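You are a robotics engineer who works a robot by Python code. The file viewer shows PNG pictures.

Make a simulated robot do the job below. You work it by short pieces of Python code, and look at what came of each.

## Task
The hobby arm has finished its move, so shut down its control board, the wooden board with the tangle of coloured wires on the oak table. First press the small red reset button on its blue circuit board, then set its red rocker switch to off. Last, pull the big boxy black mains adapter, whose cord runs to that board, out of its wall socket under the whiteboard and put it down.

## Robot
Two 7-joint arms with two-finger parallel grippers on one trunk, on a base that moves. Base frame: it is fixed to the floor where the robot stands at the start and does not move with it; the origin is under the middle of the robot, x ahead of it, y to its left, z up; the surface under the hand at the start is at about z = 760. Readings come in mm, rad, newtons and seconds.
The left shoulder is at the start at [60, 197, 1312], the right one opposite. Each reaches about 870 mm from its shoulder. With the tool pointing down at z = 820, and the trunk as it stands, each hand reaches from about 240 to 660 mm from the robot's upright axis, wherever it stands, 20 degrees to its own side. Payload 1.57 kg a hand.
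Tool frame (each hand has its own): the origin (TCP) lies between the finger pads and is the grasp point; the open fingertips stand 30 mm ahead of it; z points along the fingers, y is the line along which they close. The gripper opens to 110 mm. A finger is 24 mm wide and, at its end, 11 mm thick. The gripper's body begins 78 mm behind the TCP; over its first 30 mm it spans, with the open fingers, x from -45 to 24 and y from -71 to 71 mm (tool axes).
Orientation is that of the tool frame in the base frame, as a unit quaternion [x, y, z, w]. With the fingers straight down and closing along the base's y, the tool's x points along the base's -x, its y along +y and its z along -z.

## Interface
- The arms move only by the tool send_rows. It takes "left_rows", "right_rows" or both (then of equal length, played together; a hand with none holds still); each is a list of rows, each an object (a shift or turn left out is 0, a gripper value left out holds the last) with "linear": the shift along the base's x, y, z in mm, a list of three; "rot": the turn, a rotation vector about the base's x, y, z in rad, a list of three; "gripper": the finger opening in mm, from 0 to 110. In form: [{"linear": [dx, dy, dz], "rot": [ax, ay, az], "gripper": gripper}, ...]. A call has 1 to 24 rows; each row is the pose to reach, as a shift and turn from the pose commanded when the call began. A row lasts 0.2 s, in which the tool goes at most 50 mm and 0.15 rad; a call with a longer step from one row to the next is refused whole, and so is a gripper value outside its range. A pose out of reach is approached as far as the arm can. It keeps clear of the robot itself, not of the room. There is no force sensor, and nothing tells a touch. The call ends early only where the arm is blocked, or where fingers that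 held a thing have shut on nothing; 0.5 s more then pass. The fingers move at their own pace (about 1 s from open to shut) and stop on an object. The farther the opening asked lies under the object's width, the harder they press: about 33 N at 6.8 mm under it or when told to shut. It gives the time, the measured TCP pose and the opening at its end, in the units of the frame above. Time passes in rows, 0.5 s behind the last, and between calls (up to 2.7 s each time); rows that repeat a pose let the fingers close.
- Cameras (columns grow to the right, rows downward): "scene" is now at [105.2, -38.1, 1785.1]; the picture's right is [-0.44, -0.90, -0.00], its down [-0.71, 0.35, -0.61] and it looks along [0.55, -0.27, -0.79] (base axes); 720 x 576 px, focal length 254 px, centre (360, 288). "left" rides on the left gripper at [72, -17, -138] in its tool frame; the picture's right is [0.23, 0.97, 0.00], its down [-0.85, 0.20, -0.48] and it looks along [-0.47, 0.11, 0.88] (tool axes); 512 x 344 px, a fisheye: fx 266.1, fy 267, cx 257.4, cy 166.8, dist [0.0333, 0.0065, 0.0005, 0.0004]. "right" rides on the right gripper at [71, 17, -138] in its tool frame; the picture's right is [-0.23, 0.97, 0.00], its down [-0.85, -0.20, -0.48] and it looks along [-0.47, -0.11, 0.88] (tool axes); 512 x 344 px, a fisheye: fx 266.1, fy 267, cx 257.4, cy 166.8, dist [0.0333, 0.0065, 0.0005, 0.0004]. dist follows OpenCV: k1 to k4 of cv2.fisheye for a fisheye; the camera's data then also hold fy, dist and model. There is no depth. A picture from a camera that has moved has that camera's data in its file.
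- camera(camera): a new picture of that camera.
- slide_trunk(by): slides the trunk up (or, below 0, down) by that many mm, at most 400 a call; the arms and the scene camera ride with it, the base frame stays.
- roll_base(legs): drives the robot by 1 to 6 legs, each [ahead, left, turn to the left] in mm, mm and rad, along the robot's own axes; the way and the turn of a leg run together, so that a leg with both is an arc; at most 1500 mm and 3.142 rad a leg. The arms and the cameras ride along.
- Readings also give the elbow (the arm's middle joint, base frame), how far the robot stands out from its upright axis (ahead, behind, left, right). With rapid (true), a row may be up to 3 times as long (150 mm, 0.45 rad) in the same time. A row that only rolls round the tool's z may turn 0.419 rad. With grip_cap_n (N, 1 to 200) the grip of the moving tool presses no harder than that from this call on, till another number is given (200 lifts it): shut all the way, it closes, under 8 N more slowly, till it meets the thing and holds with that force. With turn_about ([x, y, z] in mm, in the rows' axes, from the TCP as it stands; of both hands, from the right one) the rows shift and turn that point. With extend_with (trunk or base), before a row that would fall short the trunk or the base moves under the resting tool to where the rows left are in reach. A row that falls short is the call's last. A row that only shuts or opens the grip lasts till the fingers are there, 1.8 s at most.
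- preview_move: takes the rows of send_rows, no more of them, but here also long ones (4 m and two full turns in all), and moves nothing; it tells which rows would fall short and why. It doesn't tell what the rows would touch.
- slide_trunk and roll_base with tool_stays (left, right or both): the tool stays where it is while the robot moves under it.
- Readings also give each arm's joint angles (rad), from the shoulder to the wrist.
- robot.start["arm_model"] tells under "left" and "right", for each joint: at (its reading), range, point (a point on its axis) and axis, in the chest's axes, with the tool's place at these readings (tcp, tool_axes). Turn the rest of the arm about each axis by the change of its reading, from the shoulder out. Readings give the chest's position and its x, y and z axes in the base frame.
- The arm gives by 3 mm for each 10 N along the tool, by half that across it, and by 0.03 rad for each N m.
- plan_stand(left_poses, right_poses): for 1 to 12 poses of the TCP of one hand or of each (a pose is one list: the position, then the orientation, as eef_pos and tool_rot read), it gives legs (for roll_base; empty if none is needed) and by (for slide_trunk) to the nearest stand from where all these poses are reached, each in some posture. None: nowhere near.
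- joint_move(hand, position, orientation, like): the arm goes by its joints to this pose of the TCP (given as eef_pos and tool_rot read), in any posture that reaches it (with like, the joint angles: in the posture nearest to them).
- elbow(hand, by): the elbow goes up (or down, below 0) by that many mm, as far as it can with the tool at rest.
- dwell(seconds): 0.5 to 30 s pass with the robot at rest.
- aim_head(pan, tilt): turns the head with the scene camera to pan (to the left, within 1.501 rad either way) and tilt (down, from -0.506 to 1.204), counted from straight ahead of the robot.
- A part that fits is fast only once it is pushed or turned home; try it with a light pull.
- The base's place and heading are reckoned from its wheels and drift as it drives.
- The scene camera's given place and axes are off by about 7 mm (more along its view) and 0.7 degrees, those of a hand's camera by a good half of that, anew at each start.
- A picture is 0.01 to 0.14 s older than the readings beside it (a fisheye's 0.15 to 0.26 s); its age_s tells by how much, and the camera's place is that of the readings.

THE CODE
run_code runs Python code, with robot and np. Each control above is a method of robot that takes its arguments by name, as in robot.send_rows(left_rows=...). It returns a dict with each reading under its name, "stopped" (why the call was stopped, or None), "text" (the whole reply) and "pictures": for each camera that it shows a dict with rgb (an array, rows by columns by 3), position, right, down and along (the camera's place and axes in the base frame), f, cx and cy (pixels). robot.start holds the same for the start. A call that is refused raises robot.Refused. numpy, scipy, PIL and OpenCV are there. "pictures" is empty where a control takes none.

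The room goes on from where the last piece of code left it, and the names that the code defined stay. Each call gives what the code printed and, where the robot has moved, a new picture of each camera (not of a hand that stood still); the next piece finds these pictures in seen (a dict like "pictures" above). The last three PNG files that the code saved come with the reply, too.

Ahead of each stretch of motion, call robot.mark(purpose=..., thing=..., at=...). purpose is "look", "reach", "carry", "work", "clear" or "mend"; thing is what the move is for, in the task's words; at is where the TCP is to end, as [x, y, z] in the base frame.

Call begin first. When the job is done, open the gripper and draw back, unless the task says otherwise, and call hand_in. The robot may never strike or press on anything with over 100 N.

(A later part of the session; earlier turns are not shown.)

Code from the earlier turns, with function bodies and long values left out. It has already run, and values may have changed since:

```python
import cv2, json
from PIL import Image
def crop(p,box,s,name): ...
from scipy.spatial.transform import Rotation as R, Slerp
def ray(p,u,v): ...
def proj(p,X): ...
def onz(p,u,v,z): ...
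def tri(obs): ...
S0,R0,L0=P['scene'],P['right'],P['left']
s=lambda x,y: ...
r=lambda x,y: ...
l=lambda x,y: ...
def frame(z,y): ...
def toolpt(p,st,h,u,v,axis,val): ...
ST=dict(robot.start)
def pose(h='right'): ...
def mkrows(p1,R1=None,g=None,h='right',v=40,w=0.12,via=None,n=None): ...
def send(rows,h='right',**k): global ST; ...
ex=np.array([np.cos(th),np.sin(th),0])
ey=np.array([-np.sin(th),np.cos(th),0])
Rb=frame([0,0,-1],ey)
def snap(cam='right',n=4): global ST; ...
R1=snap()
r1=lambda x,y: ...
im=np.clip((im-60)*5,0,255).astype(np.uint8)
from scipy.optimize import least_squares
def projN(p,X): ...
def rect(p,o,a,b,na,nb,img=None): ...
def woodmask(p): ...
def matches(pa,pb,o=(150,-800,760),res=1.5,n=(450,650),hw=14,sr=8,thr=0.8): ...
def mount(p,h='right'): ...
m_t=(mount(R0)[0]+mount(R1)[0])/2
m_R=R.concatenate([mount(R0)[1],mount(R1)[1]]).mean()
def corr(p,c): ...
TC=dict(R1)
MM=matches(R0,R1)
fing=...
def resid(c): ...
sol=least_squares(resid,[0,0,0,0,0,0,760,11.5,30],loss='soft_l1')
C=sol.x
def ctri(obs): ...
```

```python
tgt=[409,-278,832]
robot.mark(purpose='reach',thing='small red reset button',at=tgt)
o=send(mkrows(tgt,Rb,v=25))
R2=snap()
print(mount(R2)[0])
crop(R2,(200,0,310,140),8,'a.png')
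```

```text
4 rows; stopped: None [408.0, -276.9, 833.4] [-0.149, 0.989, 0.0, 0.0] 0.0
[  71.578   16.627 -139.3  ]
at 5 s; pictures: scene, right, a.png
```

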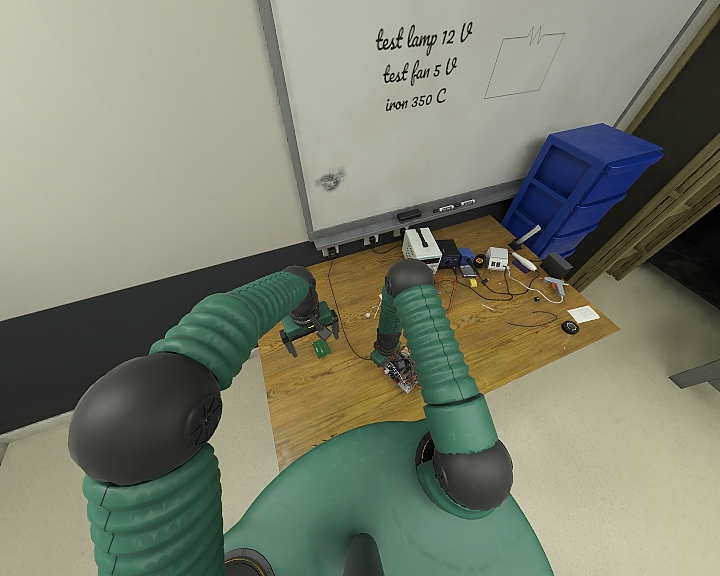

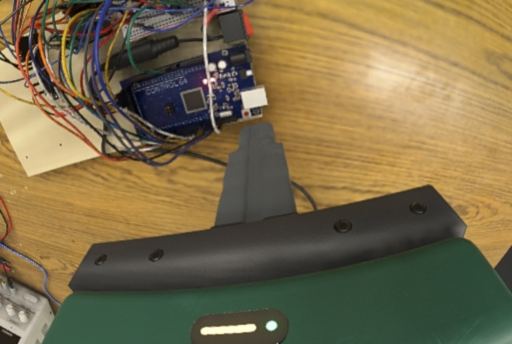

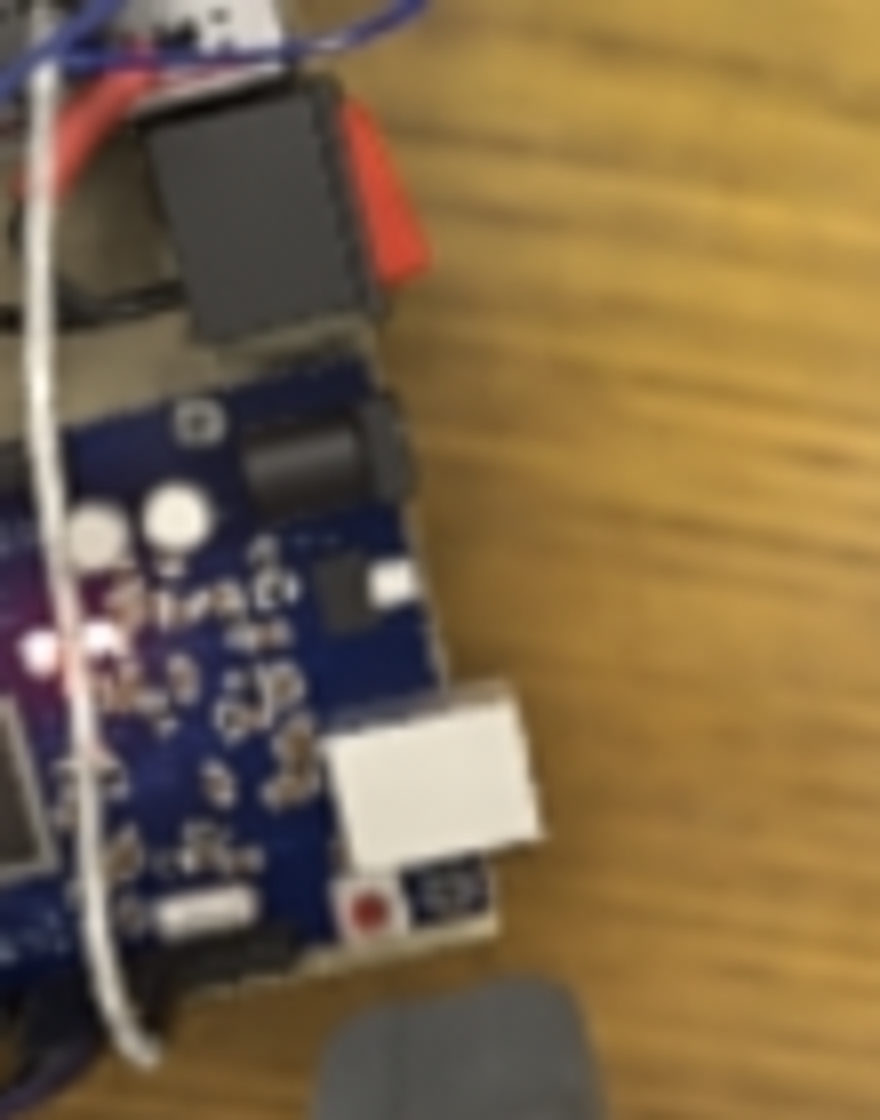

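```python
r2=lambda x,y:(R2,200+x/8-.5,y/8-.5)
m_t=np.mean([mount(p)[0] for p in(R0,R1,R2)],0); TC['position']=m_t
def cm(pa,pb,**k):
    return [(pa,ua,pb,ub) for _,ua,_,ub in matches(corr(pa,C),corr(pb,C),**k)]
MM=cm(R0,R1,o=(150,-800,C[6]))+cm(R0,R2,o=(150,-800,C[6]))+cm(R1,R2,o=(200,-600,C[6]),res=1.0,n=(400,700),hw=18)
print(len(MM))
sol=least_squares(resid,C,loss='soft_l1'); C=sol.x; print(C,np.sqrt(np.diag(np.linalg.inv(sol.jac.T@sol.jac))),sol.fun[-10:]*.7,np.std(sol.fun[8:-10])*.6)
def redc(p,u,v,w=4):
    u=int(round(u));v=int(round(v)); a=p['rgb'][v-w:v+w+1,u-w:u+w+1].astype(float); m=a[...,0]-(a[...,1]+a[...,2])/2; m=np.clip(m-m.max()*0.4,0,None); Y,X=np.mgrid[-w:w+1,-w:w+1]
    return (p,u+(m*X).sum()/m.sum(),v+(m*Y).sum()/m.sum())
b1=redc(*r1(465,891)); b2=redc(*r2(368,912)); b0=(R0,300+625/14-.5,50+735/14-.5)
print(b1[1:],b2[1:])
print('btn',ctri([b0,b1,b2]),ctri([b1,b2]),ctri([b0,b2]))
print('usb',ctri([r1(522,764),r2(434,786),(R0,300+672/14-.5,50+640/14-.5)]))
print('chip',ctri([(R1,201,79),(R2,193.3,99),r(803,550)]))
print('cap',ctri([r1(280,520),r2(176,517),(R0,300+470/14-.5,50+508/14-.5)]))
print('rocker tip',ctri([r1(519,287),r2(432,266),(R0,300+607/14-.5,50+328/14-.5)]))
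print('sw body',ctri([r1(300,360),r2(200,345),(R0,300+478/14-.5,50+400/14-.5)]))
btn=ctri([b0,b1,b2])[0]
B=np.array([ex,ey,[0,0,1]])
zz=ctri([r1(522,764),r2(434,786),(R0,300+672/14-.5,50+640/14-.5)])[0][2]
for xy in[(325,740),(512,698),(545,833),(355,874)]: print('usb',B@(onz(corr(R2,C),*r2(*xy)[1:],zz)-btn))
for xy in[(300,940),(300,970)]: print('hdr',B@(onz(corr(R2,C),*r2(*xy)[1:],zz-3)-btn))
p,Rr=pose()
for y in(-10.5,10.5): print('tip',B@(p+Rr.apply([11.3,y,30])-btn))
print(proj(corr(R2,C),p+Rr.apply([11.3,0,30])),fing[-1])
ims=[rect(corr(q,C),btn-90*ex-40*ey,ey/6,ex/6,420,660)[0] for q in(R0,R1,R2)]
Image.fromarray(np.hstack(ims)).save('a.png')
```

```text
160
[ -2.115  -1.471   5.024 -15.421   7.731 -11.735 758.709  11.8    29.874] [0.383 0.567 1.368 1.555 1.18  2.06  1.43  0.338 0.711] [ 1.083 -0.143  0.418 -0.207 -0.912  0.698 -0.318  2.98  -0.651  0.274] 0.8134936686795095
(np.float64(241.085488003727), np.float64(89.13976240391335)) (np.float64(245.49961627014582), np.float64(114.19339984650806))
btn (array([ 399.741, -286.921,  774.633]), [0.2, 0.5, 0.5]) (array([ 399.339, -286.864,  776.39 ]), [0.5, 0.5]) (array([ 399.334, -287.326,  776.096]), [0.3, 0.3])
usb (array([ 384.096, -281.837,  784.607]), [0.3, 0.4, 0.2])
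chip (array([ 391.789, -327.671,  771.37 ]), [0.6, 0.6, 0.2])
cap (array([ 363.111, -306.285,  777.629]), [0.5, 0.5, 0.2])
rocker tip (array([ 340.037, -285.522,  782.609]), [0.8, 0.9, 0.3])
sw body (array([ 347.62 , -304.503,  782.068]), [0.6, 0.6, 0.3])
usb [-19.677   0.635   9.974]
usb [-19.886  17.306   9.974]
usb [-7.314 17.701  9.974]
usb [-7.149  0.403  9.974]
hdr [-1.214 -6.323  6.974]
hdr [ 1.628 -7.022  6.974]
tip [-0.447 -3.358 28.767]
tip [-0.497 17.642 28.767]
[254.916 124.63 ] (1, 0, 256.0, 124.2)
at 5 s; pictures: a.png
```

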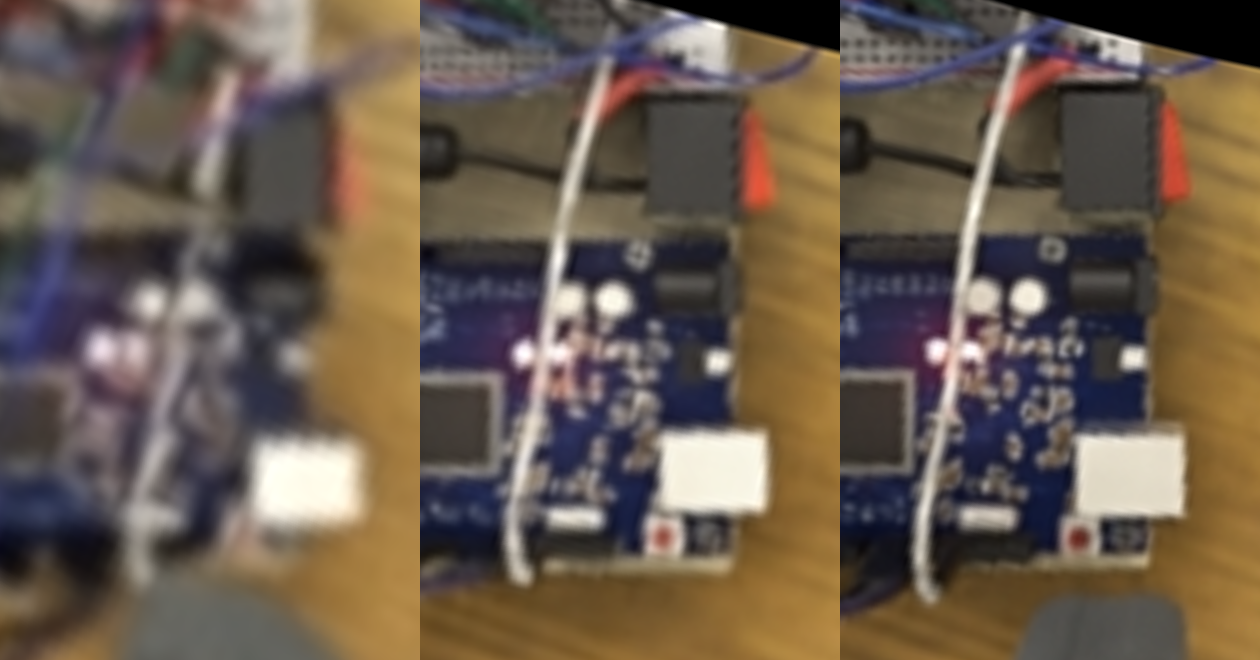

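```python
VIEWS=[R0,R1,R2]
def rayN(p,uv):
    uv=np.asarray(uv,float); xd=(uv[:,0]-p['cx'])/p['f']; yd=(uv[:,1]-p['cy'])/p['fy']; td=np.hypot(xd,yd); t=td.copy(); k=p['dist']
    for _ in range(12): t=td/(1+k[0]*t**2+k[1]*t**4+k[2]*t**6+k[3]*t**8)
    s_=np.sin(t)/td; return np.outer(xd*s_,p['right'])+np.outer(yd*s_,p['down'])+np.outer(np.cos(t),p['along'])
def vi(p): return [i for i,q in enumerate(VIEWS) if q is p]
def cv(p,c=None):
    c=CF if c is None else c; i=vi(p)
    return corr(p,c[:6]+(c[9+6*i[0]:15+6*i[0]] if i else 0))
def resid2(c):
    e=c[9:].reshape(-1,6)
    rs=[c[:3]/[2.5,2.5,4],c[3:6]/6,[(c[7]-11.5)/1,(c[8]-30)/0.7],(e[:,:3]/0.6).ravel(),(e[:,3:]/2.5).ravel()]
    cs=[cv(p,c) for p in VIEWS]
    for (i,j),(ua,ub) in GR.items():
        d=rayN(cs[j],ub); X=cs[j]['position']+d*((c[6]-cs[j]['position'][2])/d[:,2])[:,None]
        rs.append(((projN(cs[i],X)-ua)/0.3).ravel())
    tc=corr(TC,c)
    for sx,y,u,v in fing: rs.append((proj(tc,[sx*c[7],y,c[8]])-[u,v])/0.7)
    return np.concatenate(rs)
def fit():
    global GR,CF,C
    G={}
    for pa,ua,pb,ub in MM: G.setdefault((vi(pa)[0],vi(pb)[0]),[]).append((ua,ub))
    GR={k:(np.array([a for a,b in v]),np.array([b for a,b in v])) for k,v in G.items()}
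    sol=least_squares(resid2,np.r_[C,np.zeros(6*len(VIEWS))],loss='soft_l1'); CF=sol.x; C=CF[:9]
    print(C,'\n',np.sqrt(np.diag(np.linalg.inv(sol.jac.T@sol.jac)))[:9],'\n',CF[9:].reshape(-1,6),sol.fun[-10:]*.7,np.std(sol.fun[8+6*len(VIEWS):-10])*.3)
fit()
def ctri(obs): return tri([(cv(p),u,v) for p,u,v in obs])
print('btn',ctri([b0,b1,b2]),ctri([b1,b2]),ctri([b0,b2]))
usb=ctri([r1(522,764),r2(434,786),(R0,300+672/14-.5,50+640/14-.5)]);print('usb',usb)
print('chip',ctri([(R1,201,79),(R2,193.3,99),r(803,550)]))
print('cap',ctri([r1(280,520),r2(176,517),(R0,300+470/14-.5,50+508/14-.5)]))
print('rocker tip',ctri([r1(519,287),r2(432,266),(R0,300+607/14-.5,50+328/14-.5)]))
btn=ctri([b0,b1,b2])[0]
def tool2w(p,X):
    tc=corr(TC,C); q=cv(p); d=np.array(X,float)-tc['position']
    return q['position']+(d@tc['right'])*q['right']+(d@tc['down'])*q['down']+(d@tc['along'])*q['along']
print(tool2w(R2,[0,0,0]))
for y in(-10.5,10.5): print('tip',B@(tool2w(R2,[11.3,y,30])-btn))
for xy in[(545,833),(355,874)]: print('usb',B@(onz(cv(R2),*r2(*xy)[1:],usb[0][2])-btn))
```

```text
[ -1.589   0.303   6.939  -7.475   3.882  -2.7   754.489  11.257  29.922] 
 [0.542 0.678 1.198 2.881 2.646 3.999 2.933 0.323 0.7  ] 
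 [[ 0.275 -0.054  0.007 -1.419  0.477 -1.03 ]
 [-0.751  0.734 -2.099  0.529  1.27  -0.971]
 [ 0.228 -0.778  1.218  0.191 -1.309  2.015]] [ 0.733  0.541 -0.1   -0.575 -0.377 -0.515  0.492  0.694 -0.615  0.02 ] 0.10237889359998581
btn (array([ 400.065, -287.036,  773.489]), [0.1, 0.3, 0.2]) (array([ 399.207, -286.899,  776.547]), [0.2, 0.2]) (array([ 400.147, -287.121,  773.596]), [0.1, 0.1])
usb (array([ 384.517, -281.83 ,  783.732]), [0.1, 0.1, 0.0])
chip (array([ 391.736, -327.703,  770.111]), [0.2, 0.3, 0.1])
cap (array([ 363.272, -306.043,  776.86 ]), [0.1, 0.1, 0.1])
rocker tip (array([ 340.452, -285.09 ,  782.182]), [0.5, 0.3, 0.6])
[ 408.043 -276.502  832.246]
tip [-0.531 -2.728 28.724]
tip [-0.592 18.272 28.768]
usb [-7.083 17.993 10.243]
usb [-7.14   0.87  10.243]
at 5 s; pictures: none, as the robot has not moved
```

```python
p,Rr=pose()
tgt=p-2.5*ex-1.3*ey; tgt[2]=810.5
robot.mark(purpose='reach',thing='small red reset button',at=tgt.tolist())
o=send(mkrows(tgt,None,v=10))
R3=snap(); print(mount(R3)[0],R3['position']-R2['position'])
crop(R3,(190,60,300,160),9,'a.png')
```

```text
3 rows; stopped: None [405.7, -278.9, 811.2] [-0.149, 0.989, 0.0, 0.0] 0.0
[  71.188   17.553 -137.1  ] [ -2.2  -1.  -24.4]
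at 5 s; pictures: scene, right, a.png
```

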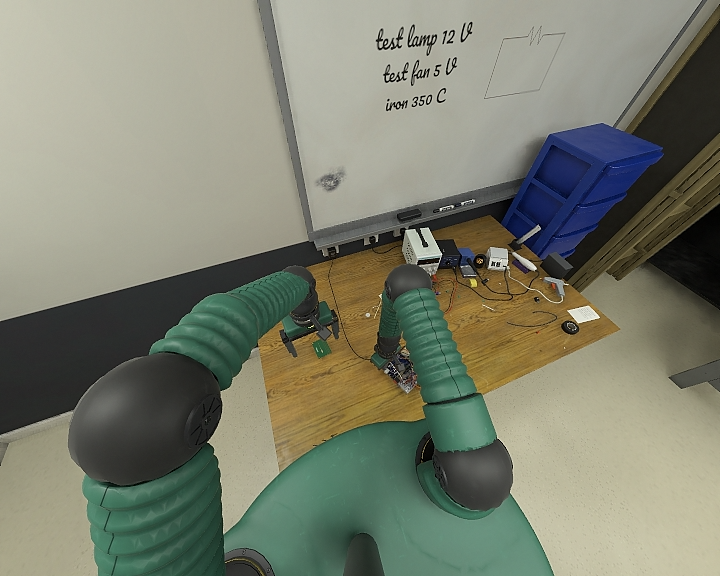

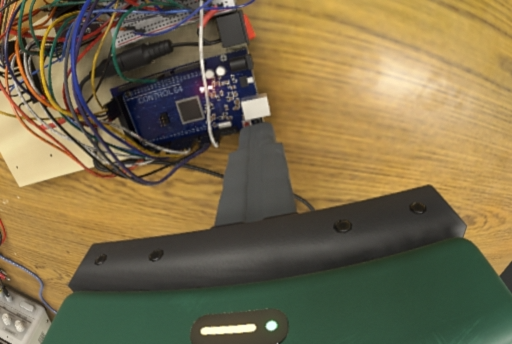

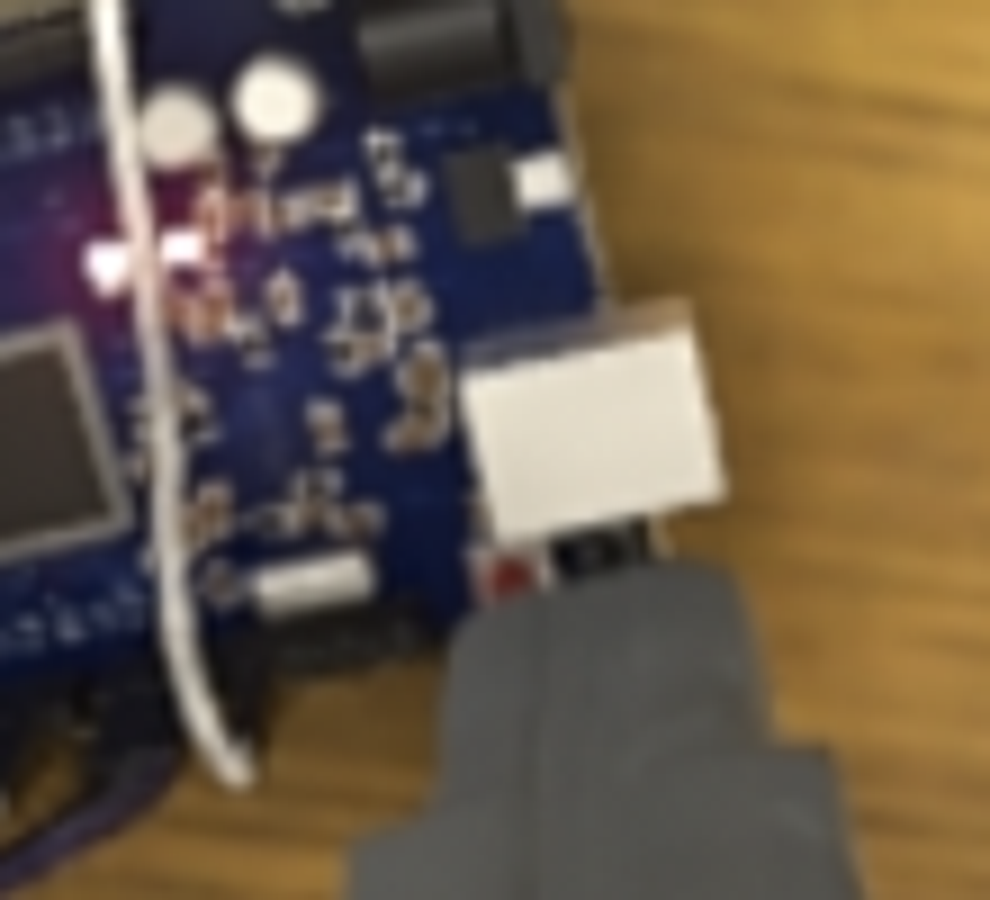

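```python
r3=lambda x,y:(R3,190+x/9-.5,60+y/9-.5)
VIEWS.append(R3)
MM+=cm(R0,R3,o=(150,-800,C[6]))+cm(R1,R3,o=(200,-600,C[6]),res=1.0,n=(400,700),hw=18)+cm(R2,R3,o=(200,-600,C[6]),res=1.0,n=(400,700),hw=18)
fit()
b3=r3(510,579)
btn,e=ctri([b0,b1,b2,b3]);print(btn,e)
usb=ctri([r1(522,764),r2(434,786),r3(594,435),(R0,300+672/14-.5,50+640/14-.5)]);print('usb',usb)
print('cap',ctri([r1(280,520),r2(176,517),r3(275,100),(R0,300+470/14-.5,50+508/14-.5)]))
print('tab',ctri([r1(485,582),r2(392,584),r3(541,181),(R0,300+598/14-.5,50+515/14-.5)]))
print('chip',ctri([(R1,201,79),(R2,193.3,99),(R3,190.2,110),r(803,550)]))
for q in VIEWS: print(tool2w(q,[0,0,0]),q['st']['right_eef_pos'])
for y in(-10.5,10.5): print('tip',B@(tool2w(R3,[11.3,y,30])-btn))
for xy in[(727,494),(497,546)]: print('usb',B@(onz(cv(R3),*r3(*xy)[1:],usb[0][2])-btn))
for xy in[(425,600),(435,650)]: print('hdr',B@(onz(cv(R3),*r3(*xy)[1:],usb[0][2]-3)-btn))
```

```text
[ -1.445   0.395   7.032  -6.97    3.067  -2.51  750.049  11.244  29.924] 
 [0.472 0.644 1.199 2.632 2.239 3.813 1.743 0.318 0.699] 
 [[ 0.029 -0.056 -0.082 -0.796 -0.507 -1.55 ]
 [-0.468  0.103  0.025  1.321  1.235 -1.245]
 [ 0.343 -1.99   3.757  0.068 -1.207  1.849]
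 [ 0.018  1.029 -1.221 -1.276  0.775  0.754]] [ 0.719  0.563 -0.113 -0.574 -0.348 -0.564  0.542  0.635 -0.626  0.01 ] 0.10217463050678925
[ 400.631 -286.953  768.977] [0.2, 0.2, 0.3, 0.5]
usb (array([ 385.039, -281.645,  779.634]), [0.0, 0.1, 0.1, 0.1])
cap (array([ 363.631, -305.984,  772.59 ]), [0.1, 0.0, 0.2, 0.1])
tab (array([ 369.317, -286.679,  767.258]), [0.1, 0.1, 0.0, 0.0])
chip (array([ 392.58 , -327.748,  765.643]), [0.3, 0.6, 0.8, 0.1])
[ 305.342 -438.614 1131.555] [305.3, -438.2, 1131.0]
[ 411.597 -267.968  898.93 ] [411.9, -268.2, 899.7]
[ 408.203 -276.358  829.445] [408.0, -276.9, 833.4]
[ 406.323 -277.69   810.88 ] [405.7, -278.9, 811.2]
tip [-3.078 -3.266 11.863]
tip [-3.131 17.734 11.91 ]
usb [-7.031 17.994 10.657]
usb [-6.871  1.009 10.657]
hdr [-3.01  -5.591  7.657]
hdr [ 1.022 -5.869  7.657]
at 5 s; pictures: none, as the robot has not moved
```

```python
R3b=snap()
o=robot.camera(camera='right'); print(o['text']); print(o.keys())
print(R3b['position'],R3['position'],R3b['along'],R3['along'])
def rel(pa,pb,z):
    A=corr(pa,C); Bq=corr(pb,C)
    m=matches(A,Bq,o=(200,-600,z),res=1.0,n=(400,700),hw=18)
    ua=np.array([x[1] for x in m]); ub=np.array([x[3] for x in m]); d=rayN(A,ua); X=A['position']+d*((z-A['position'][2])/d[:,2])[:,None]
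    s_=least_squares(lambda c:(projN(corr(Bq,c),X)-ub).ravel()/0.2,np.zeros(6),loss='soft_l1'); q=corr(Bq,s_.x)
    tc=corr(TC,C); d=np.array([0,0,30.])-tc['position']
    f=lambda q:q['position']+(d@tc['right'])*q['right']+(d@tc['down'])*q['down']+(d@tc['along'])*q['along']
    Ma=R.from_matrix(np.c_[A['right'],A['down'],A['along']]);Mb=R.from_matrix(np.c_[q['right'],q['down'],q['along']])
    print(len(m),'cam',q['position']-A['position'],'tip',f(q)-f(A),'rot',(Mb*Ma.inv()).as_rotvec()*1000,'read cam',pb['position']-pa['position'],'rms',np.std(s_.fun)*.2)
rel(R1,R2,754);rel(R2,R3,754);rel(R3,R3b,754);rel(R1,R3b,754)
crop(R3b,(190,60,300,160),9,'a.png')
```

```text
taken
dict_keys(['stopped', 'text', 'taken', 'pictures'])
[ 332.5 -283.1  948.3] [ 332.5 -283.1  948.3] [ 0.477  0.033 -0.878] [ 0.477  0.033 -0.878]
63 cam [ -3.532  -9.512 -68.769] tip [ -3.281  -8.071 -68.61 ] rot [ 6.619 -1.727  5.186] read cam [ -3.4 -10.5 -65.3] rms 0.07390484863024115
37 cam [ -1.873  -1.448 -18.518] tip [ -1.874  -1.378 -18.516] rot [ 0.622  0.026 -0.449] read cam [ -2.2  -1.  -24.4] rms 0.1305326275953643
67 cam [0.003 0.014 0.003] tip [0.    0.006 0.001] rot [-0.044  0.016 -0.012] read cam [0. 0. 0.] rms 0.014416309430199654
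46 cam [ -5.219 -10.857 -86.994] tip [ -5.057  -9.419 -86.874] rot [ 6.788 -1.163  4.758] read cam [ -5.6 -11.5 -89.7] rms 0.08987315692563076
at 5 s; pictures: a.png
```

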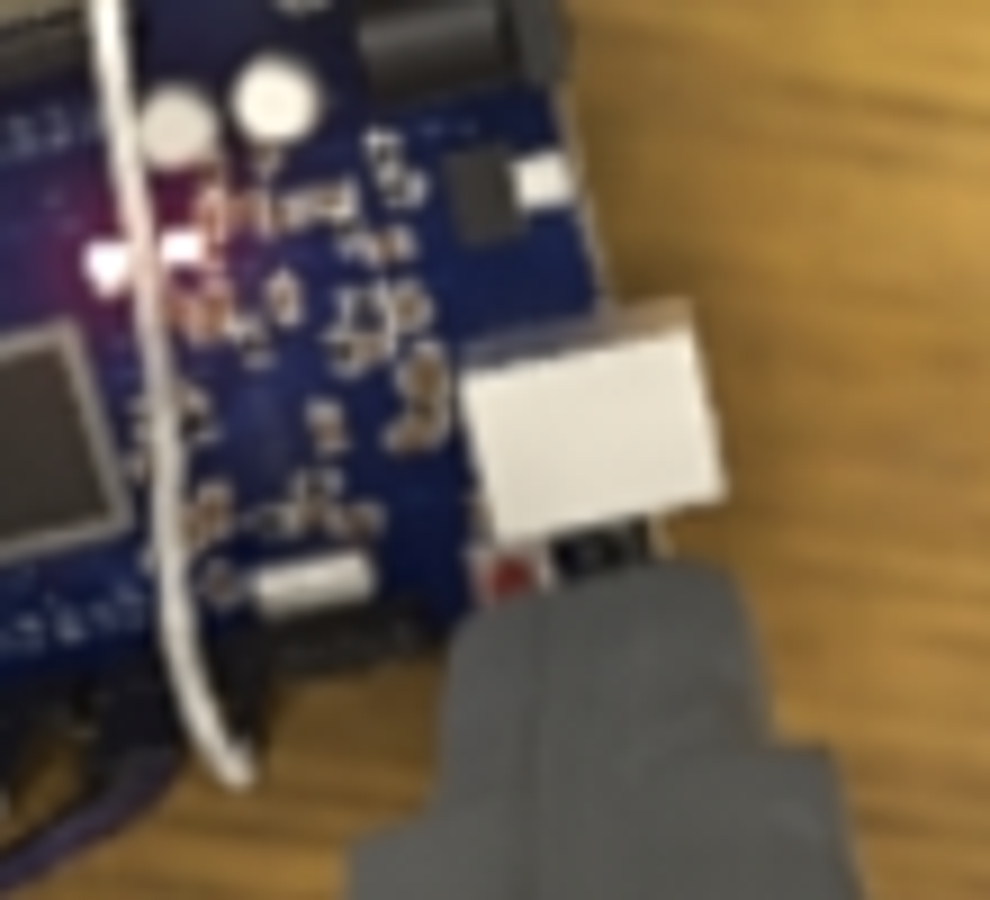

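```python
def fk(st,h='right',q=None,full=False):
    m=robot.start['arm_model'][h]; q=st[h+'_joint angles'] if q is None else q
    T=np.eye(4); pts=[]
    for i in range(7):
        pts.append(T[:3,:3]@m['point'][i]+T[:3,3])
        Rr=R.from_rotvec(np.array(m['axis'][i])*(q[i]-m['at'][i])).as_matrix(); Ti=np.eye(4); Ti[:3,:3]=Rr; Ti[:3,3]=m['point'][i]-Rr@m['point'][i]; T=T@Ti
    pc=T[:3,:3]@m['tcp']+T[:3,3]; A=np.array(st['chest axes']).T
    if full: return A@pc+st['chest position'],A@T[:3,:3]@np.array(m['tool_axes']).T,np.array(pts)@A.T+st['chest position']
    return pc,A@pc+st['chest position']
for q in VIEWS:
    st=q['st']; print(st['clock'],st['right_eef_pos'],fk(st),st['chest position'],st['chest axes'][2],st['right_joint angles'],st['left_eef_pos'],st['trunk travel left (down, up)'])
```

```text
0.0 [305.3, -438.2, 1131.0] (array([ 301.061, -434.388, -176.064]), array([ 303.144, -436.989, 1133.656])) [2.4, -2.9, 1311.0] [0.0018, -0.0017, 1.0] [0.578, 0.298, -0.22, 2.19, 0.103, 0.663, -0.871] [447.4, -59.3, 1148.4] [-807.0, 183.0]
2.5 [411.9, -268.2, 899.7] (array([ 407.403, -264.985, -407.47 ]), array([ 409.644, -265.255,  901.626])) [3.3, -0.8, 1310.5] [0.0026, -0.0013, 1.0] [0.168, 1.007, -0.026, 2.012, 0.14, 0.119, -0.614] [447.4, -59.3, 1148.2] [-807.0, 183.0]
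4.5 [408.0, -276.9, 833.4] (array([ 405.325, -274.256, -473.094]), array([ 407.237, -274.494,  835.99 ])) [3.0, -0.9, 1310.4] [0.0023, -0.0014, 1.0] [0.218, 1.215, -0.005, 1.876, 0.115, 0.047, -0.634] [447.2, -59.2, 1148.3] [-807.0, 183.0]
5.5 [405.7, -278.9, 811.2] (array([ 402.86 , -276.494, -495.825]), array([ 404.821, -276.699,  813.28 ])) [3.2, -0.9, 1310.5] [0.0025, -0.0014, 1.0] [0.227, 1.286, -0.003, 1.826, 0.11, 0.026, -0.635] [447.4, -59.3, 1148.2] [-807.0, 183.0]
at 5 s; pictures: none, as the robot has not moved
```

```python
p,Rr=pose()
tgt=p-0.3*ex-0.4*ey+[0,0,-14.5]
robot.mark(purpose='work',thing='small red reset button',at=tgt.tolist())
o=send(mkrows(tgt,None,n=4))
R4=snap(); print(fk(o))
rel(R3b,R4,750.3)
crop(R4,(190,60,300,160),9,'a.png')
```

```text
4 rows; stopped: None [405.4, -278.2, 808.2] [-0.148, 0.989, -0.003, -0.001] 0.0
(array([ 403.663, -277.717, -501.119]), array([ 402.363, -276.619,  811.101]))
44 cam [-0.681  0.828 -6.275] tip [-0.843  0.028 -6.373] rot [-4.806  1.003 -0.225] read cam [-0.4  1.1 -1.3] rms 0.12428254103876933
at 6 s; pictures: scene, a.png
```

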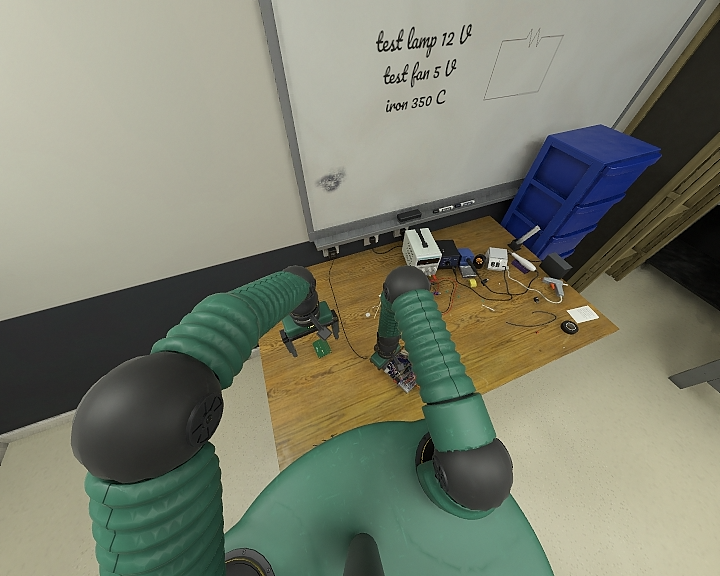

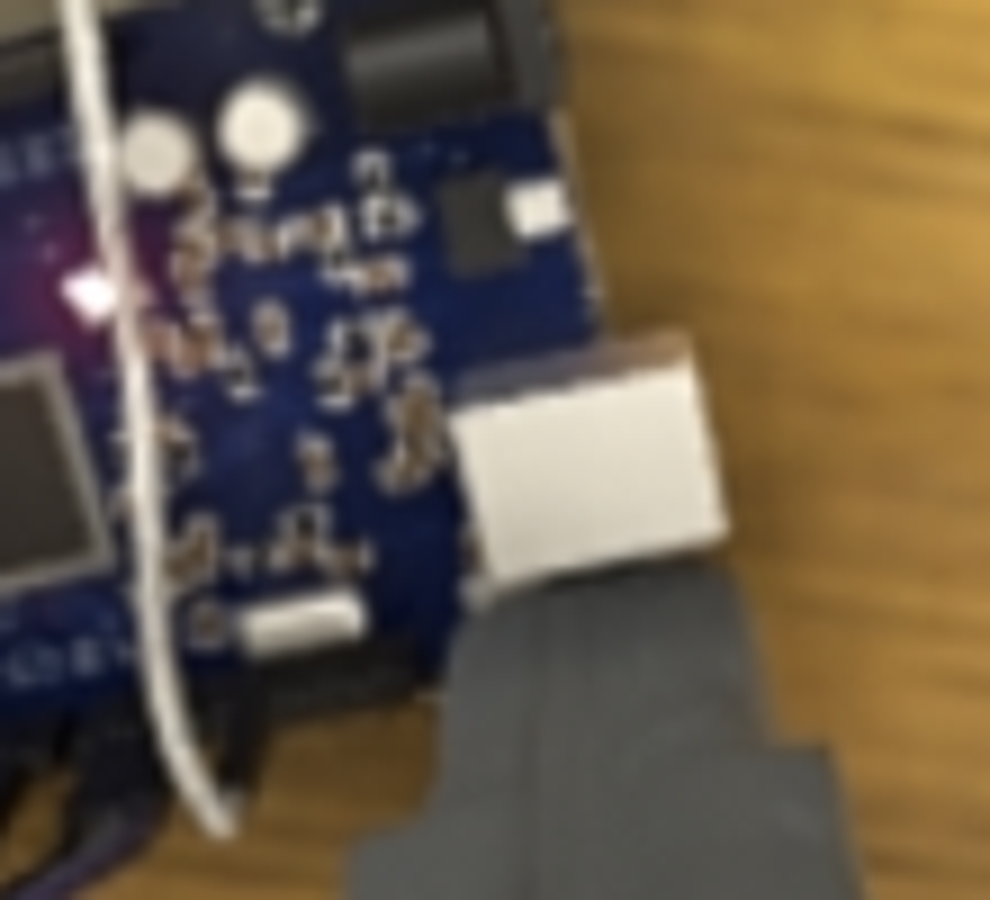

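```python
R4b=snap(); rel(R4,R4b,757)
r4=lambda x,y:(R4,190+x/9-.5,60+y/9-.5)
VIEWS.append(R4)
C[6]=757
MM+=cm(R0,R4,o=(150,-800,C[6]))+cm(R1,R4,o=(200,-600,C[6]),res=1.0,n=(400,700),hw=18)+cm(R2,R4,o=(200,-600,C[6]),res=1.0,n=(400,700),hw=18)
SIG=[0.7,4,0.7,4,0.7]
def resid2(c):
    e=c[9:].reshape(-1,6)
    rs=[c[:3]/[2.5,2.5,4],c[3:6]/6,[(c[7]-11.5)/1,(c[8]-30)/0.7],(e[:,:3]/np.array(SIG)[:,None]).ravel(),(e[:,3:]/2.5).ravel()]
    cs=[cv(p,c) for p in VIEWS]
    for (i,j),(ua,ub) in GR.items():
        d=rayN(cs[j],ub); X=cs[j]['position']+d*((c[6]-cs[j]['position'][2])/d[:,2])[:,None]
        rs.append(((projN(cs[i],X)-ua)/0.3).ravel())
    tc=corr(TC,c)
    for sx,y,u,v in fing: rs.append((proj(tc,[sx*c[7],y,c[8]])-[u,v])/0.7)
    return np.concatenate(rs)
fit()
btn,e=ctri([b0,b1,b2,b3]);print(btn,e)
usb=ctri([r1(522,764),r2(434,786),r3(594,435),r4(589,473),(R0,300+672/14-.5,50+640/14-.5)]);print('usb',usb)
for q in VIEWS: print(tool2w(q,[0,0,0]),q['st']['right_eef_pos'])
for y in(-10.5,10.5): print('tip',B@(tool2w(R4,[11.3,y,30])-btn))
crop(R4b,(190,60,300,160),9,'a.png')
crop(R4b,(200,0,280,70),12,'b.png')
```

```text
56 cam [-0.015  0.02  -0.012] tip [-0.     0.01  -0.006] rot [-0.029 -0.086 -0.064] read cam [0. 0. 0.] rms 0.01810122493327177
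[ -1.764   0.264   6.988  -7.735   4.686  -1.291 755.496  11.249  29.919] 
 [0.481 0.588 1.197 2.2   2.296 3.797 1.582 0.306 0.7  ] 
 [[ 0.153  0.032 -0.084 -1.331  0.203 -1.202]
 [-0.908  1.476 -2.707  1.639  0.649 -1.204]
 [ 0.232 -0.391  0.58  -0.003 -2.204  1.741]
 [-0.081  2.915 -4.553 -0.549 -0.257  0.504]
 [-0.387  0.159 -0.233 -0.297  2.106  0.371]] [ 0.706  0.642 -0.098 -0.497 -0.387 -0.625  0.503  0.556 -0.614  0.014] 0.09233923003940774
[ 400.045 -287.216  774.136] [0.2, 0.1, 0.3, 0.5]
usb (array([ 384.576, -281.998,  784.697]), [0.1, 0.0, 0.1, 0.1, 0.0])
[ 305.538 -438.422 1131.638] [305.3, -438.2, 1131.0]
[ 411.483 -268.483  901.966] [411.9, -268.2, 899.7]
[ 408.112 -276.629  833.003] [408.0, -276.9, 833.4]
[ 406.306 -277.945  814.655] [405.7, -278.9, 811.2]
[ 405.517 -277.815  808.197] [405.4, -278.2, 808.2]
tip [-3.329 -3.221  4.105]
tip [-3.378 17.779  4.046]
at 6 s; pictures: a.png, b.png
```

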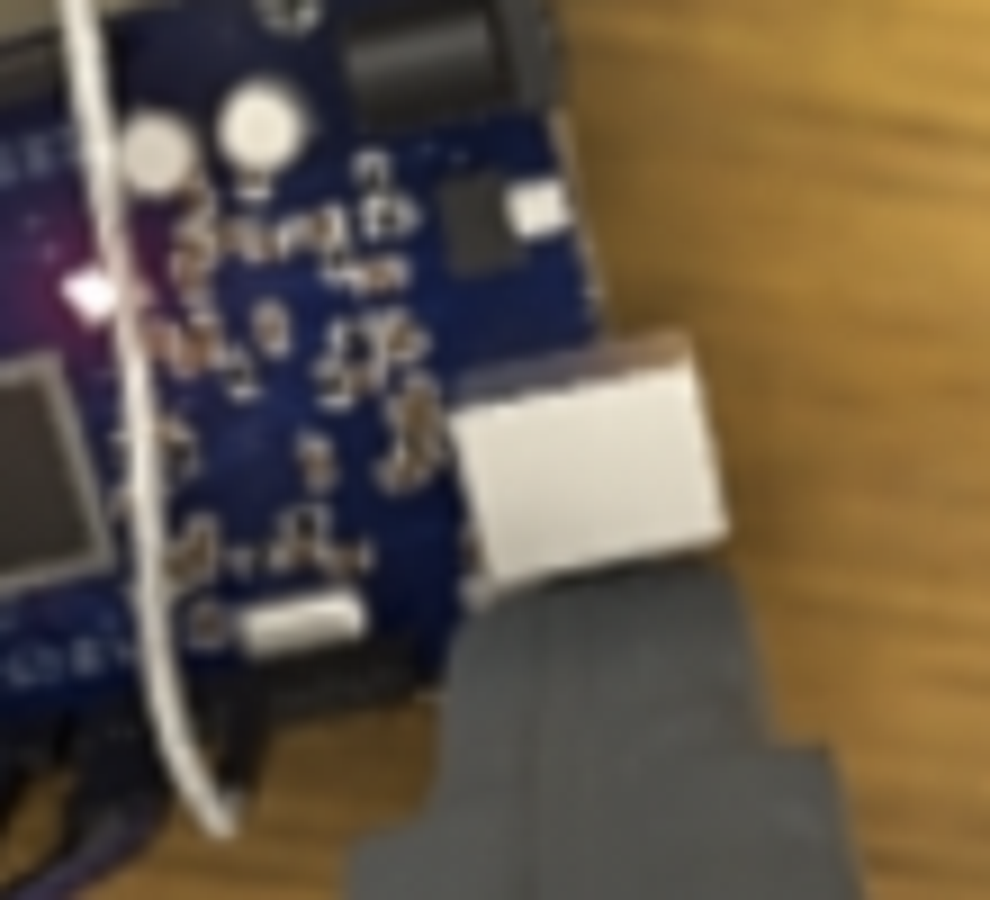

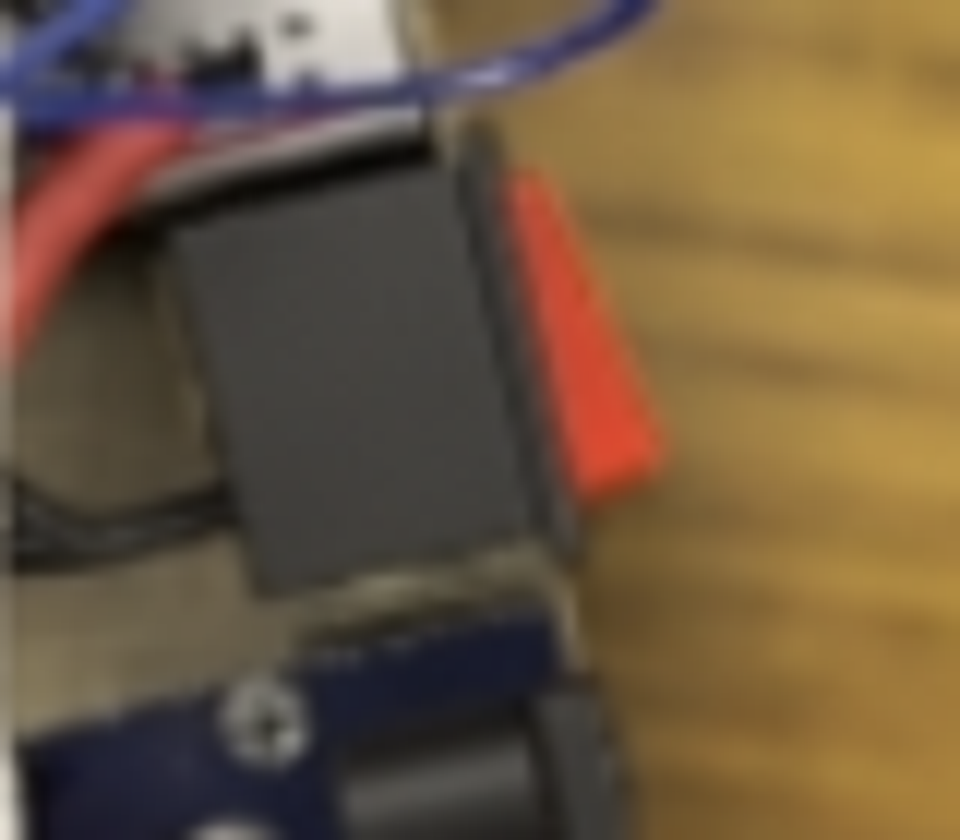

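```python
fing=[(a,np.sign(b)*56.5,u,v) for a,b,u,v in fing]
fit()
btn,e=ctri([b0,b1,b2,b3]);print(btn,e)
print('tip',B@(tool2w(R4,[11.3,0,30])-btn))
r4b=lambda x,y:(R4,200+x/12-.5,y/12-.5)
rk,e=ctri([r1(519,287),r2(432,266),r4b(668,462),(R0,300+607/14-.5,50+328/14-.5)]);print('rocker',rk,e,B@(rk-btn))
for n_,xy in dict(hi=(668,462),lo=(540,172),bez1=(582,555),bez0=(492,122),jack=(600,695)).items(): print(n_,B@(onz(cv(R4),*r4b(*xy)[1:],rk[2])-rk))
tc=corr(TC,C)
for xy in[(250,220),(575,160),(240,370),(608,320),(142,440),(672,335)]:
    o_,d_=ray(tc,215+xy[0]/10-.5,110+xy[1]/10-.5); print(o_+d_*(11.5-o_[0])/d_[0])
cmd=np.array([405.5,-279.4,796.7])
tgt=rk+8*ex+18*ey; tgt[2]=808
print(tgt)
from scipy.interpolate import PchipInterpolator
wp=np.array([cmd,cmd+[0,0,20],cmd+[0,0,38]+6*ey,np.r_[(cmd+24*ey-18*ex)[:2],840],np.r_[(tgt+14*ex)[:2],832],tgt+[0,0,8]+2*ex,tgt+[0,0,1],tgt])
robot.mark(purpose='reach',thing='red rocker switch',at=tgt.tolist())
o=send([{'linear':(w-cmd).tolist()} for w in wp[1:]])
R5=snap()
crop(R5,(130,60,310,200),6,'a.png')
```

```text
[ -1.712   0.674   2.356  -7.767   4.135  -1.177 759.945  11.524  29.973] 
 [0.49  0.593 1.188 2.199 2.281 3.779 1.576 0.308 0.691] 
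 [[ 0.102  0.025 -0.062 -1.325 -0.11  -1.258]
 [-0.86   1.451 -2.651  1.641  0.674 -1.235]
 [ 0.284 -0.381  0.579  0.006 -2.089  1.765]
 [-0.045  2.93  -4.567 -0.537 -0.123  0.544]
 [-0.386  0.173 -0.252 -0.292  2.252  0.418]] [ 0.666  0.695 -0.15  -0.51  -0.334 -0.626  0.561  0.496 -0.624  0.042] 0.09216395520669589
[ 398.133 -287.322  778.608] [0.2, 0.1, 0.3, 0.5]
tip [-1.482  6.858 -0.373]
rocker [ 338.659 -285.258  787.616] [0.4, 0.3, 0.2, 0.6] [-56.272  19.362   9.008]
hi [-0.142  0.099  0.   ]
lo [-15.062  -2.568   0.   ]
bez1 [ 3.299 -4.893  0.   ]
bez0 [-17.926  -4.18    0.   ]
jack [10.128 -5.626  0.   ]
[ 11.5   -10.495  22.952]
[11.5   10.83  21.039]
[11.5   -9.628 -0.624]
[11.5   11.346 -4.417]
[ 11.5   -14.765  -7.178]
[11.5   14.601 -8.045]
[ 341.047 -265.705  808.   ]
7 rows; stopped: None [340.5, -265.8, 808.0] [-0.149, 0.989, 0.001, 0.0] 0.0
at 8 s; pictures: scene, right, a.png
```

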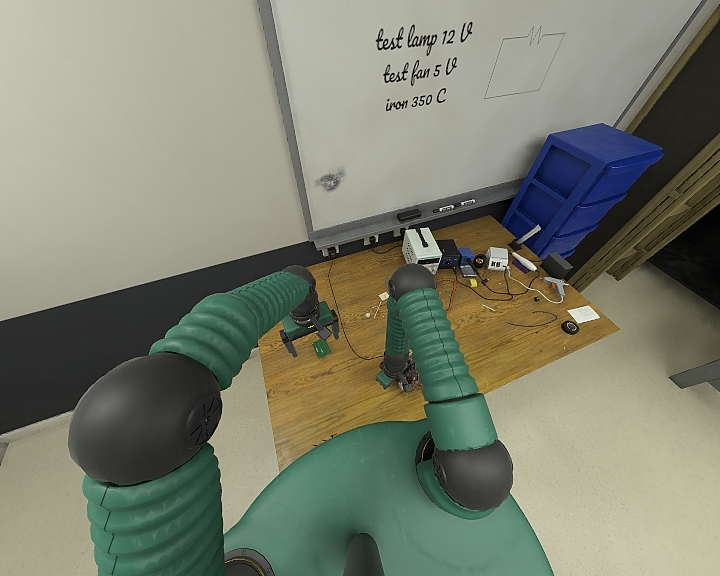

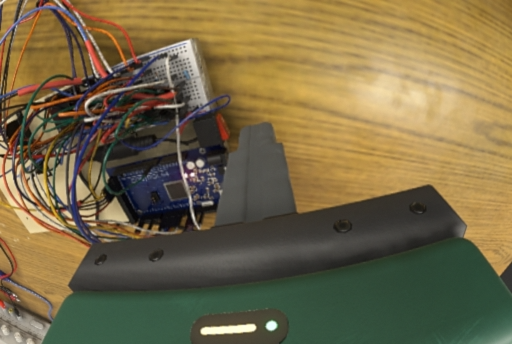

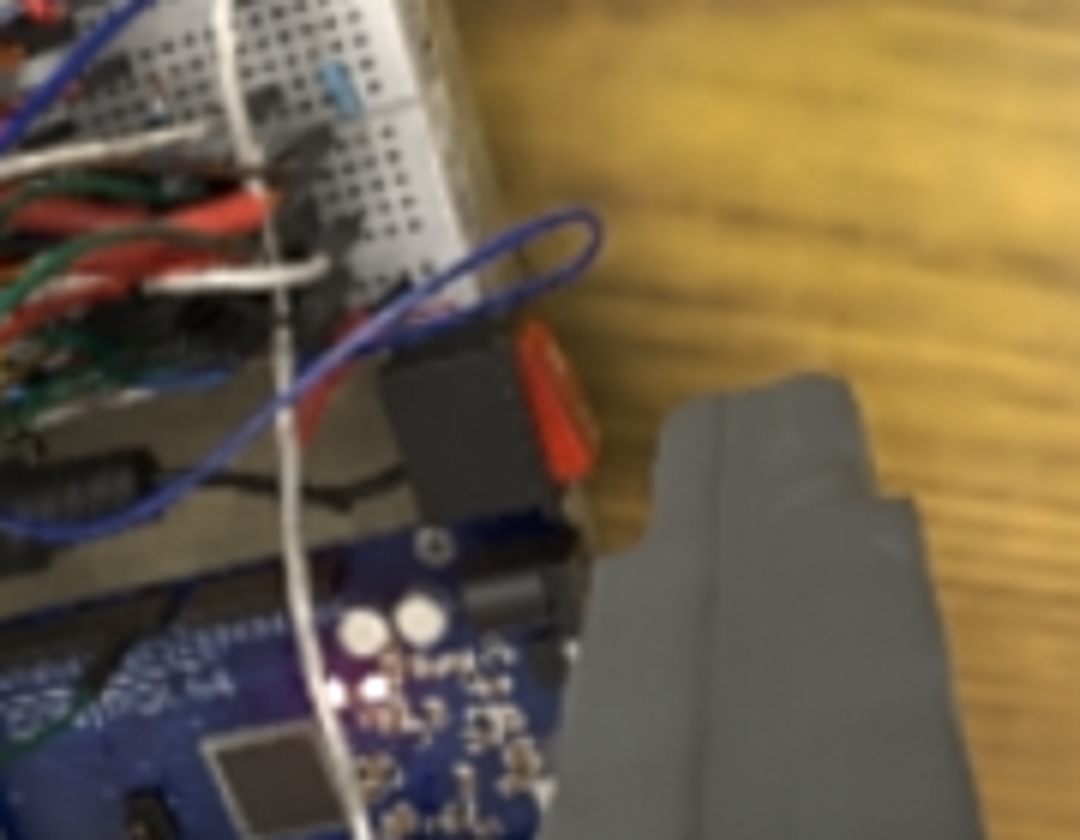

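```python
print(R4['st']['clock'],R5['st']['clock'])
ims=[R5['rgb'][155:190,172:207]]
for dt in(0.5,0.7,0.6):
    o=robot.dwell(seconds=dt); ST=o; q=snap(n=2); print(o['clock']); ims.append(q['rgb'][155:190,172:207])
crop(np.hstack(ims),(0,0,35*len(ims),35),8,'a.png')
R5=snap()
crop(R5,(185,95,265,165),12,'b.png')
```

```text
6.4 8.0
8.5
9.2
9.8
at 10 s; pictures: scene, a.png, b.png
```

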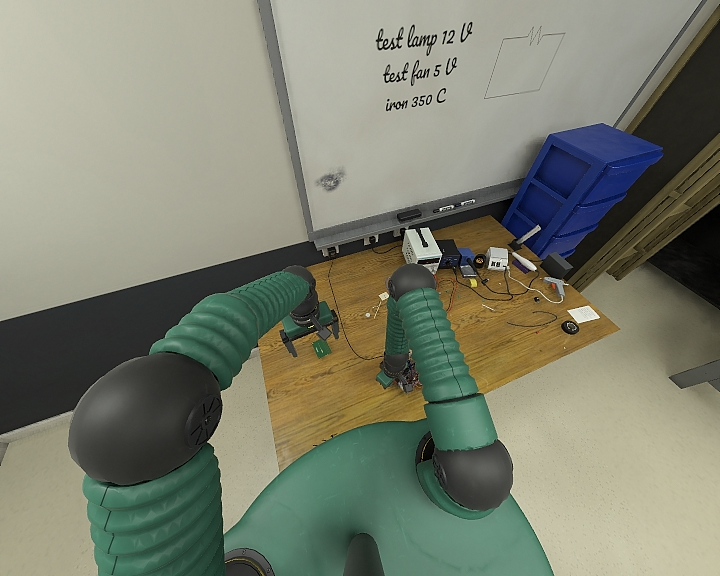

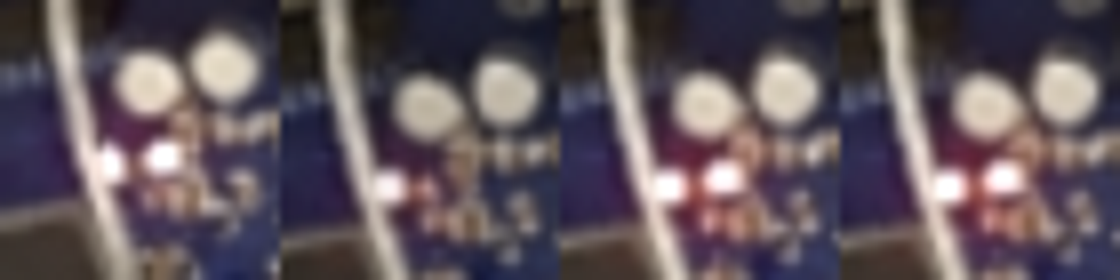

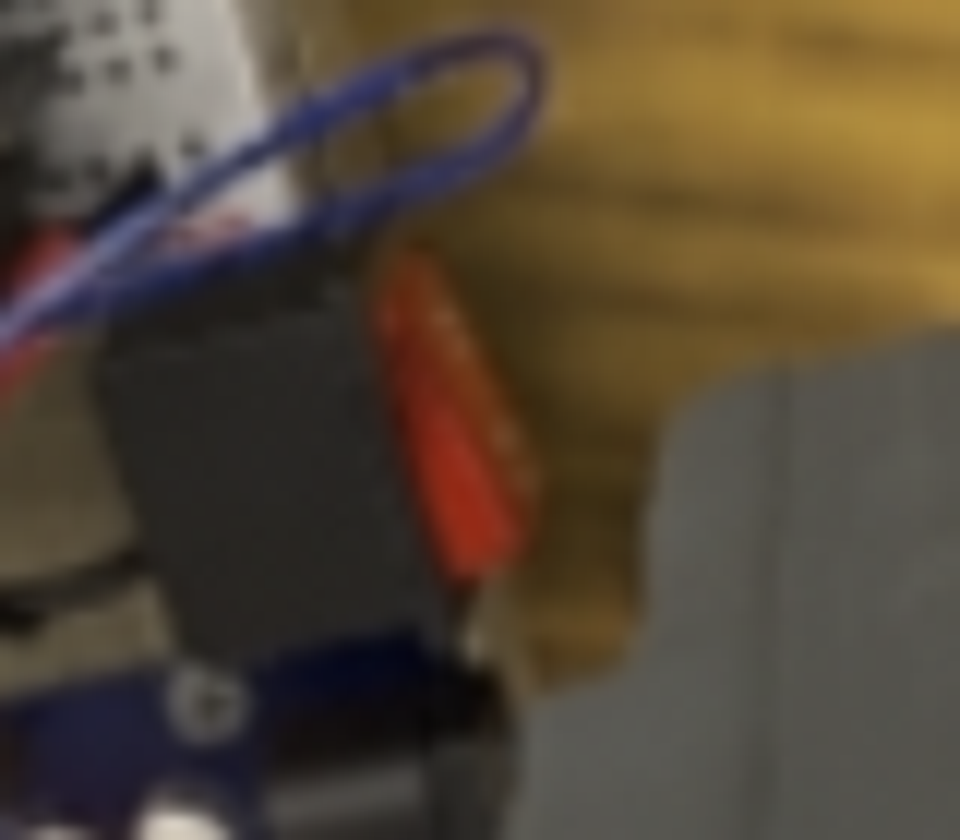

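```python
ims=[]
for dt in(0.5,0.5,0.6,0.5,0.6,0.7):
    o=robot.dwell(seconds=dt); ST=o; q=snap(n=2); print(o['clock']); ims.append(q['rgb'][155:190,172:207])
crop(np.hstack(ims),(0,0,35*len(ims),35),6,'a.png')
R5=snap(); print(o['right_eef_pos'])
VIEWS.append(R5); SIG.append(0.7)
MM+=cm(R0,R5,o=(150,-800,C[6]))+cm(R2,R5,o=(200,-600,C[6]),res=1.0,n=(400,700),hw=18)+cm(R4,R5,o=(200,-600,C[6]),res=1.0,n=(400,700),hw=18)
fit()
r5=lambda x,y:(R5,185+x/12-.5,95+y/12-.5)
rk,e=ctri([r1(519,287),r2(432,266),r4b(668,462),r5(522,555),(R0,300+607/14-.5,50+328/14-.5)]);print('rocker',rk,e)
print('screw',ctri([r1(304,430),r2(198,421),r4b(264,719),r5(207,703)]))
btn,e=ctri([b0,b1,b2,b3]);print(btn,e)
print('tip at press',B@(tool2w(R4,[11.5,0,30])-btn))
print('tip',B@(tool2w(R5,[11.5,-10.7,30])-rk))
```

```text
10.3
10.8
11.4
11.9
12.6
13.2
[340.7, -265.8, 808.2]
[ -1.639   0.614   2.334  -8.093   3.779  -1.309 760.025  11.526  29.972] 
 [0.479 0.588 1.188 2.149 2.204 3.733 1.508 0.31  0.69 ] 
 [[ 0.185  0.013 -0.012 -1.482 -0.114 -0.801]
 [-0.943  1.608 -2.513  1.506  0.684 -0.839]
 [ 0.188 -0.183  0.715 -0.1   -2.055  2.197]
 [-0.146  3.16  -4.435 -0.543 -0.078  0.97 ]
 [-0.49   0.394 -0.117 -0.355  2.315  0.853]
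 [ 0.081 -0.402 -0.255  0.386 -0.12  -2.282]] [ 0.671  0.688 -0.142 -0.52  -0.34  -0.615  0.555  0.511 -0.635  0.047] 0.09070258112865105
rocker [ 338.875 -285.405  787.779] [0.5, 0.2, 0.2, 0.4, 0.6]
screw (array([ 353.32 , -304.947,  778.784]), [0.2, 0.1, 0.1, 0.1])
[ 398.378 -287.379  778.646] [0.2, 0.1, 0.3, 0.5]
tip at press [-1.657  6.844 -0.42 ]
tip [-3.635  7.817 -9.981]
at 13 s; pictures: scene, a.png
```

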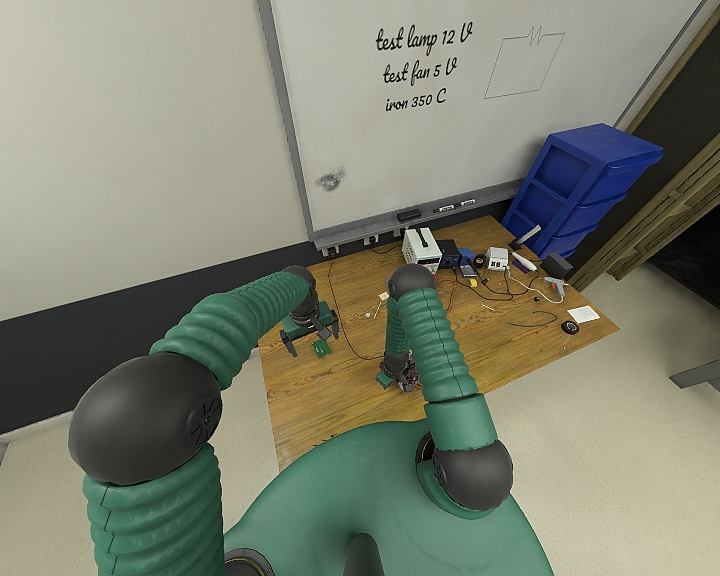

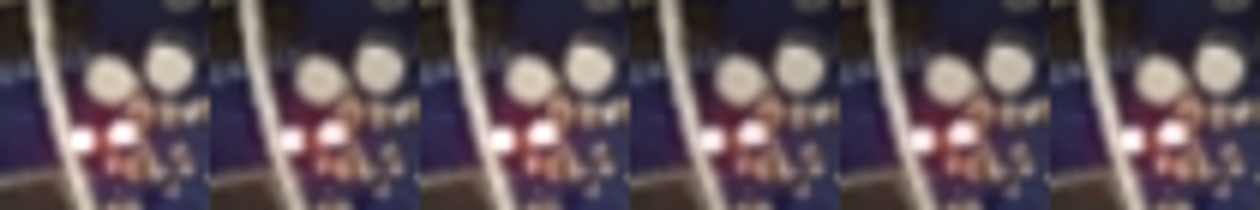

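```python
p,Rr=pose()
d=[-0.8*ex-4*ey+[0,0,-3],-0.8*ex-7.5*ey+[0,0,-4],-0.8*ex-9.8*ey+[0,0,-4],-0.8*ex-11*ey+[0,0,-4],-0.8*ex-11.3*ey+[0,0,-4]]
robot.mark(purpose='work',thing='red rocker switch',at=(p+d[-1]).tolist())
o=send([{'linear':x.tolist()} for x in d]); print(p+d[-1])
R6=snap()
crop(R6,(185,95,285,195),10,'a.png')
```

```text
5 rows; stopped: None [344.1, -277.0, 803.4] [-0.149, 0.989, 0.001, 0.0] 0.0
[ 343.239 -276.84   804.2  ]
at 14 s; pictures: scene, right, a.png
```

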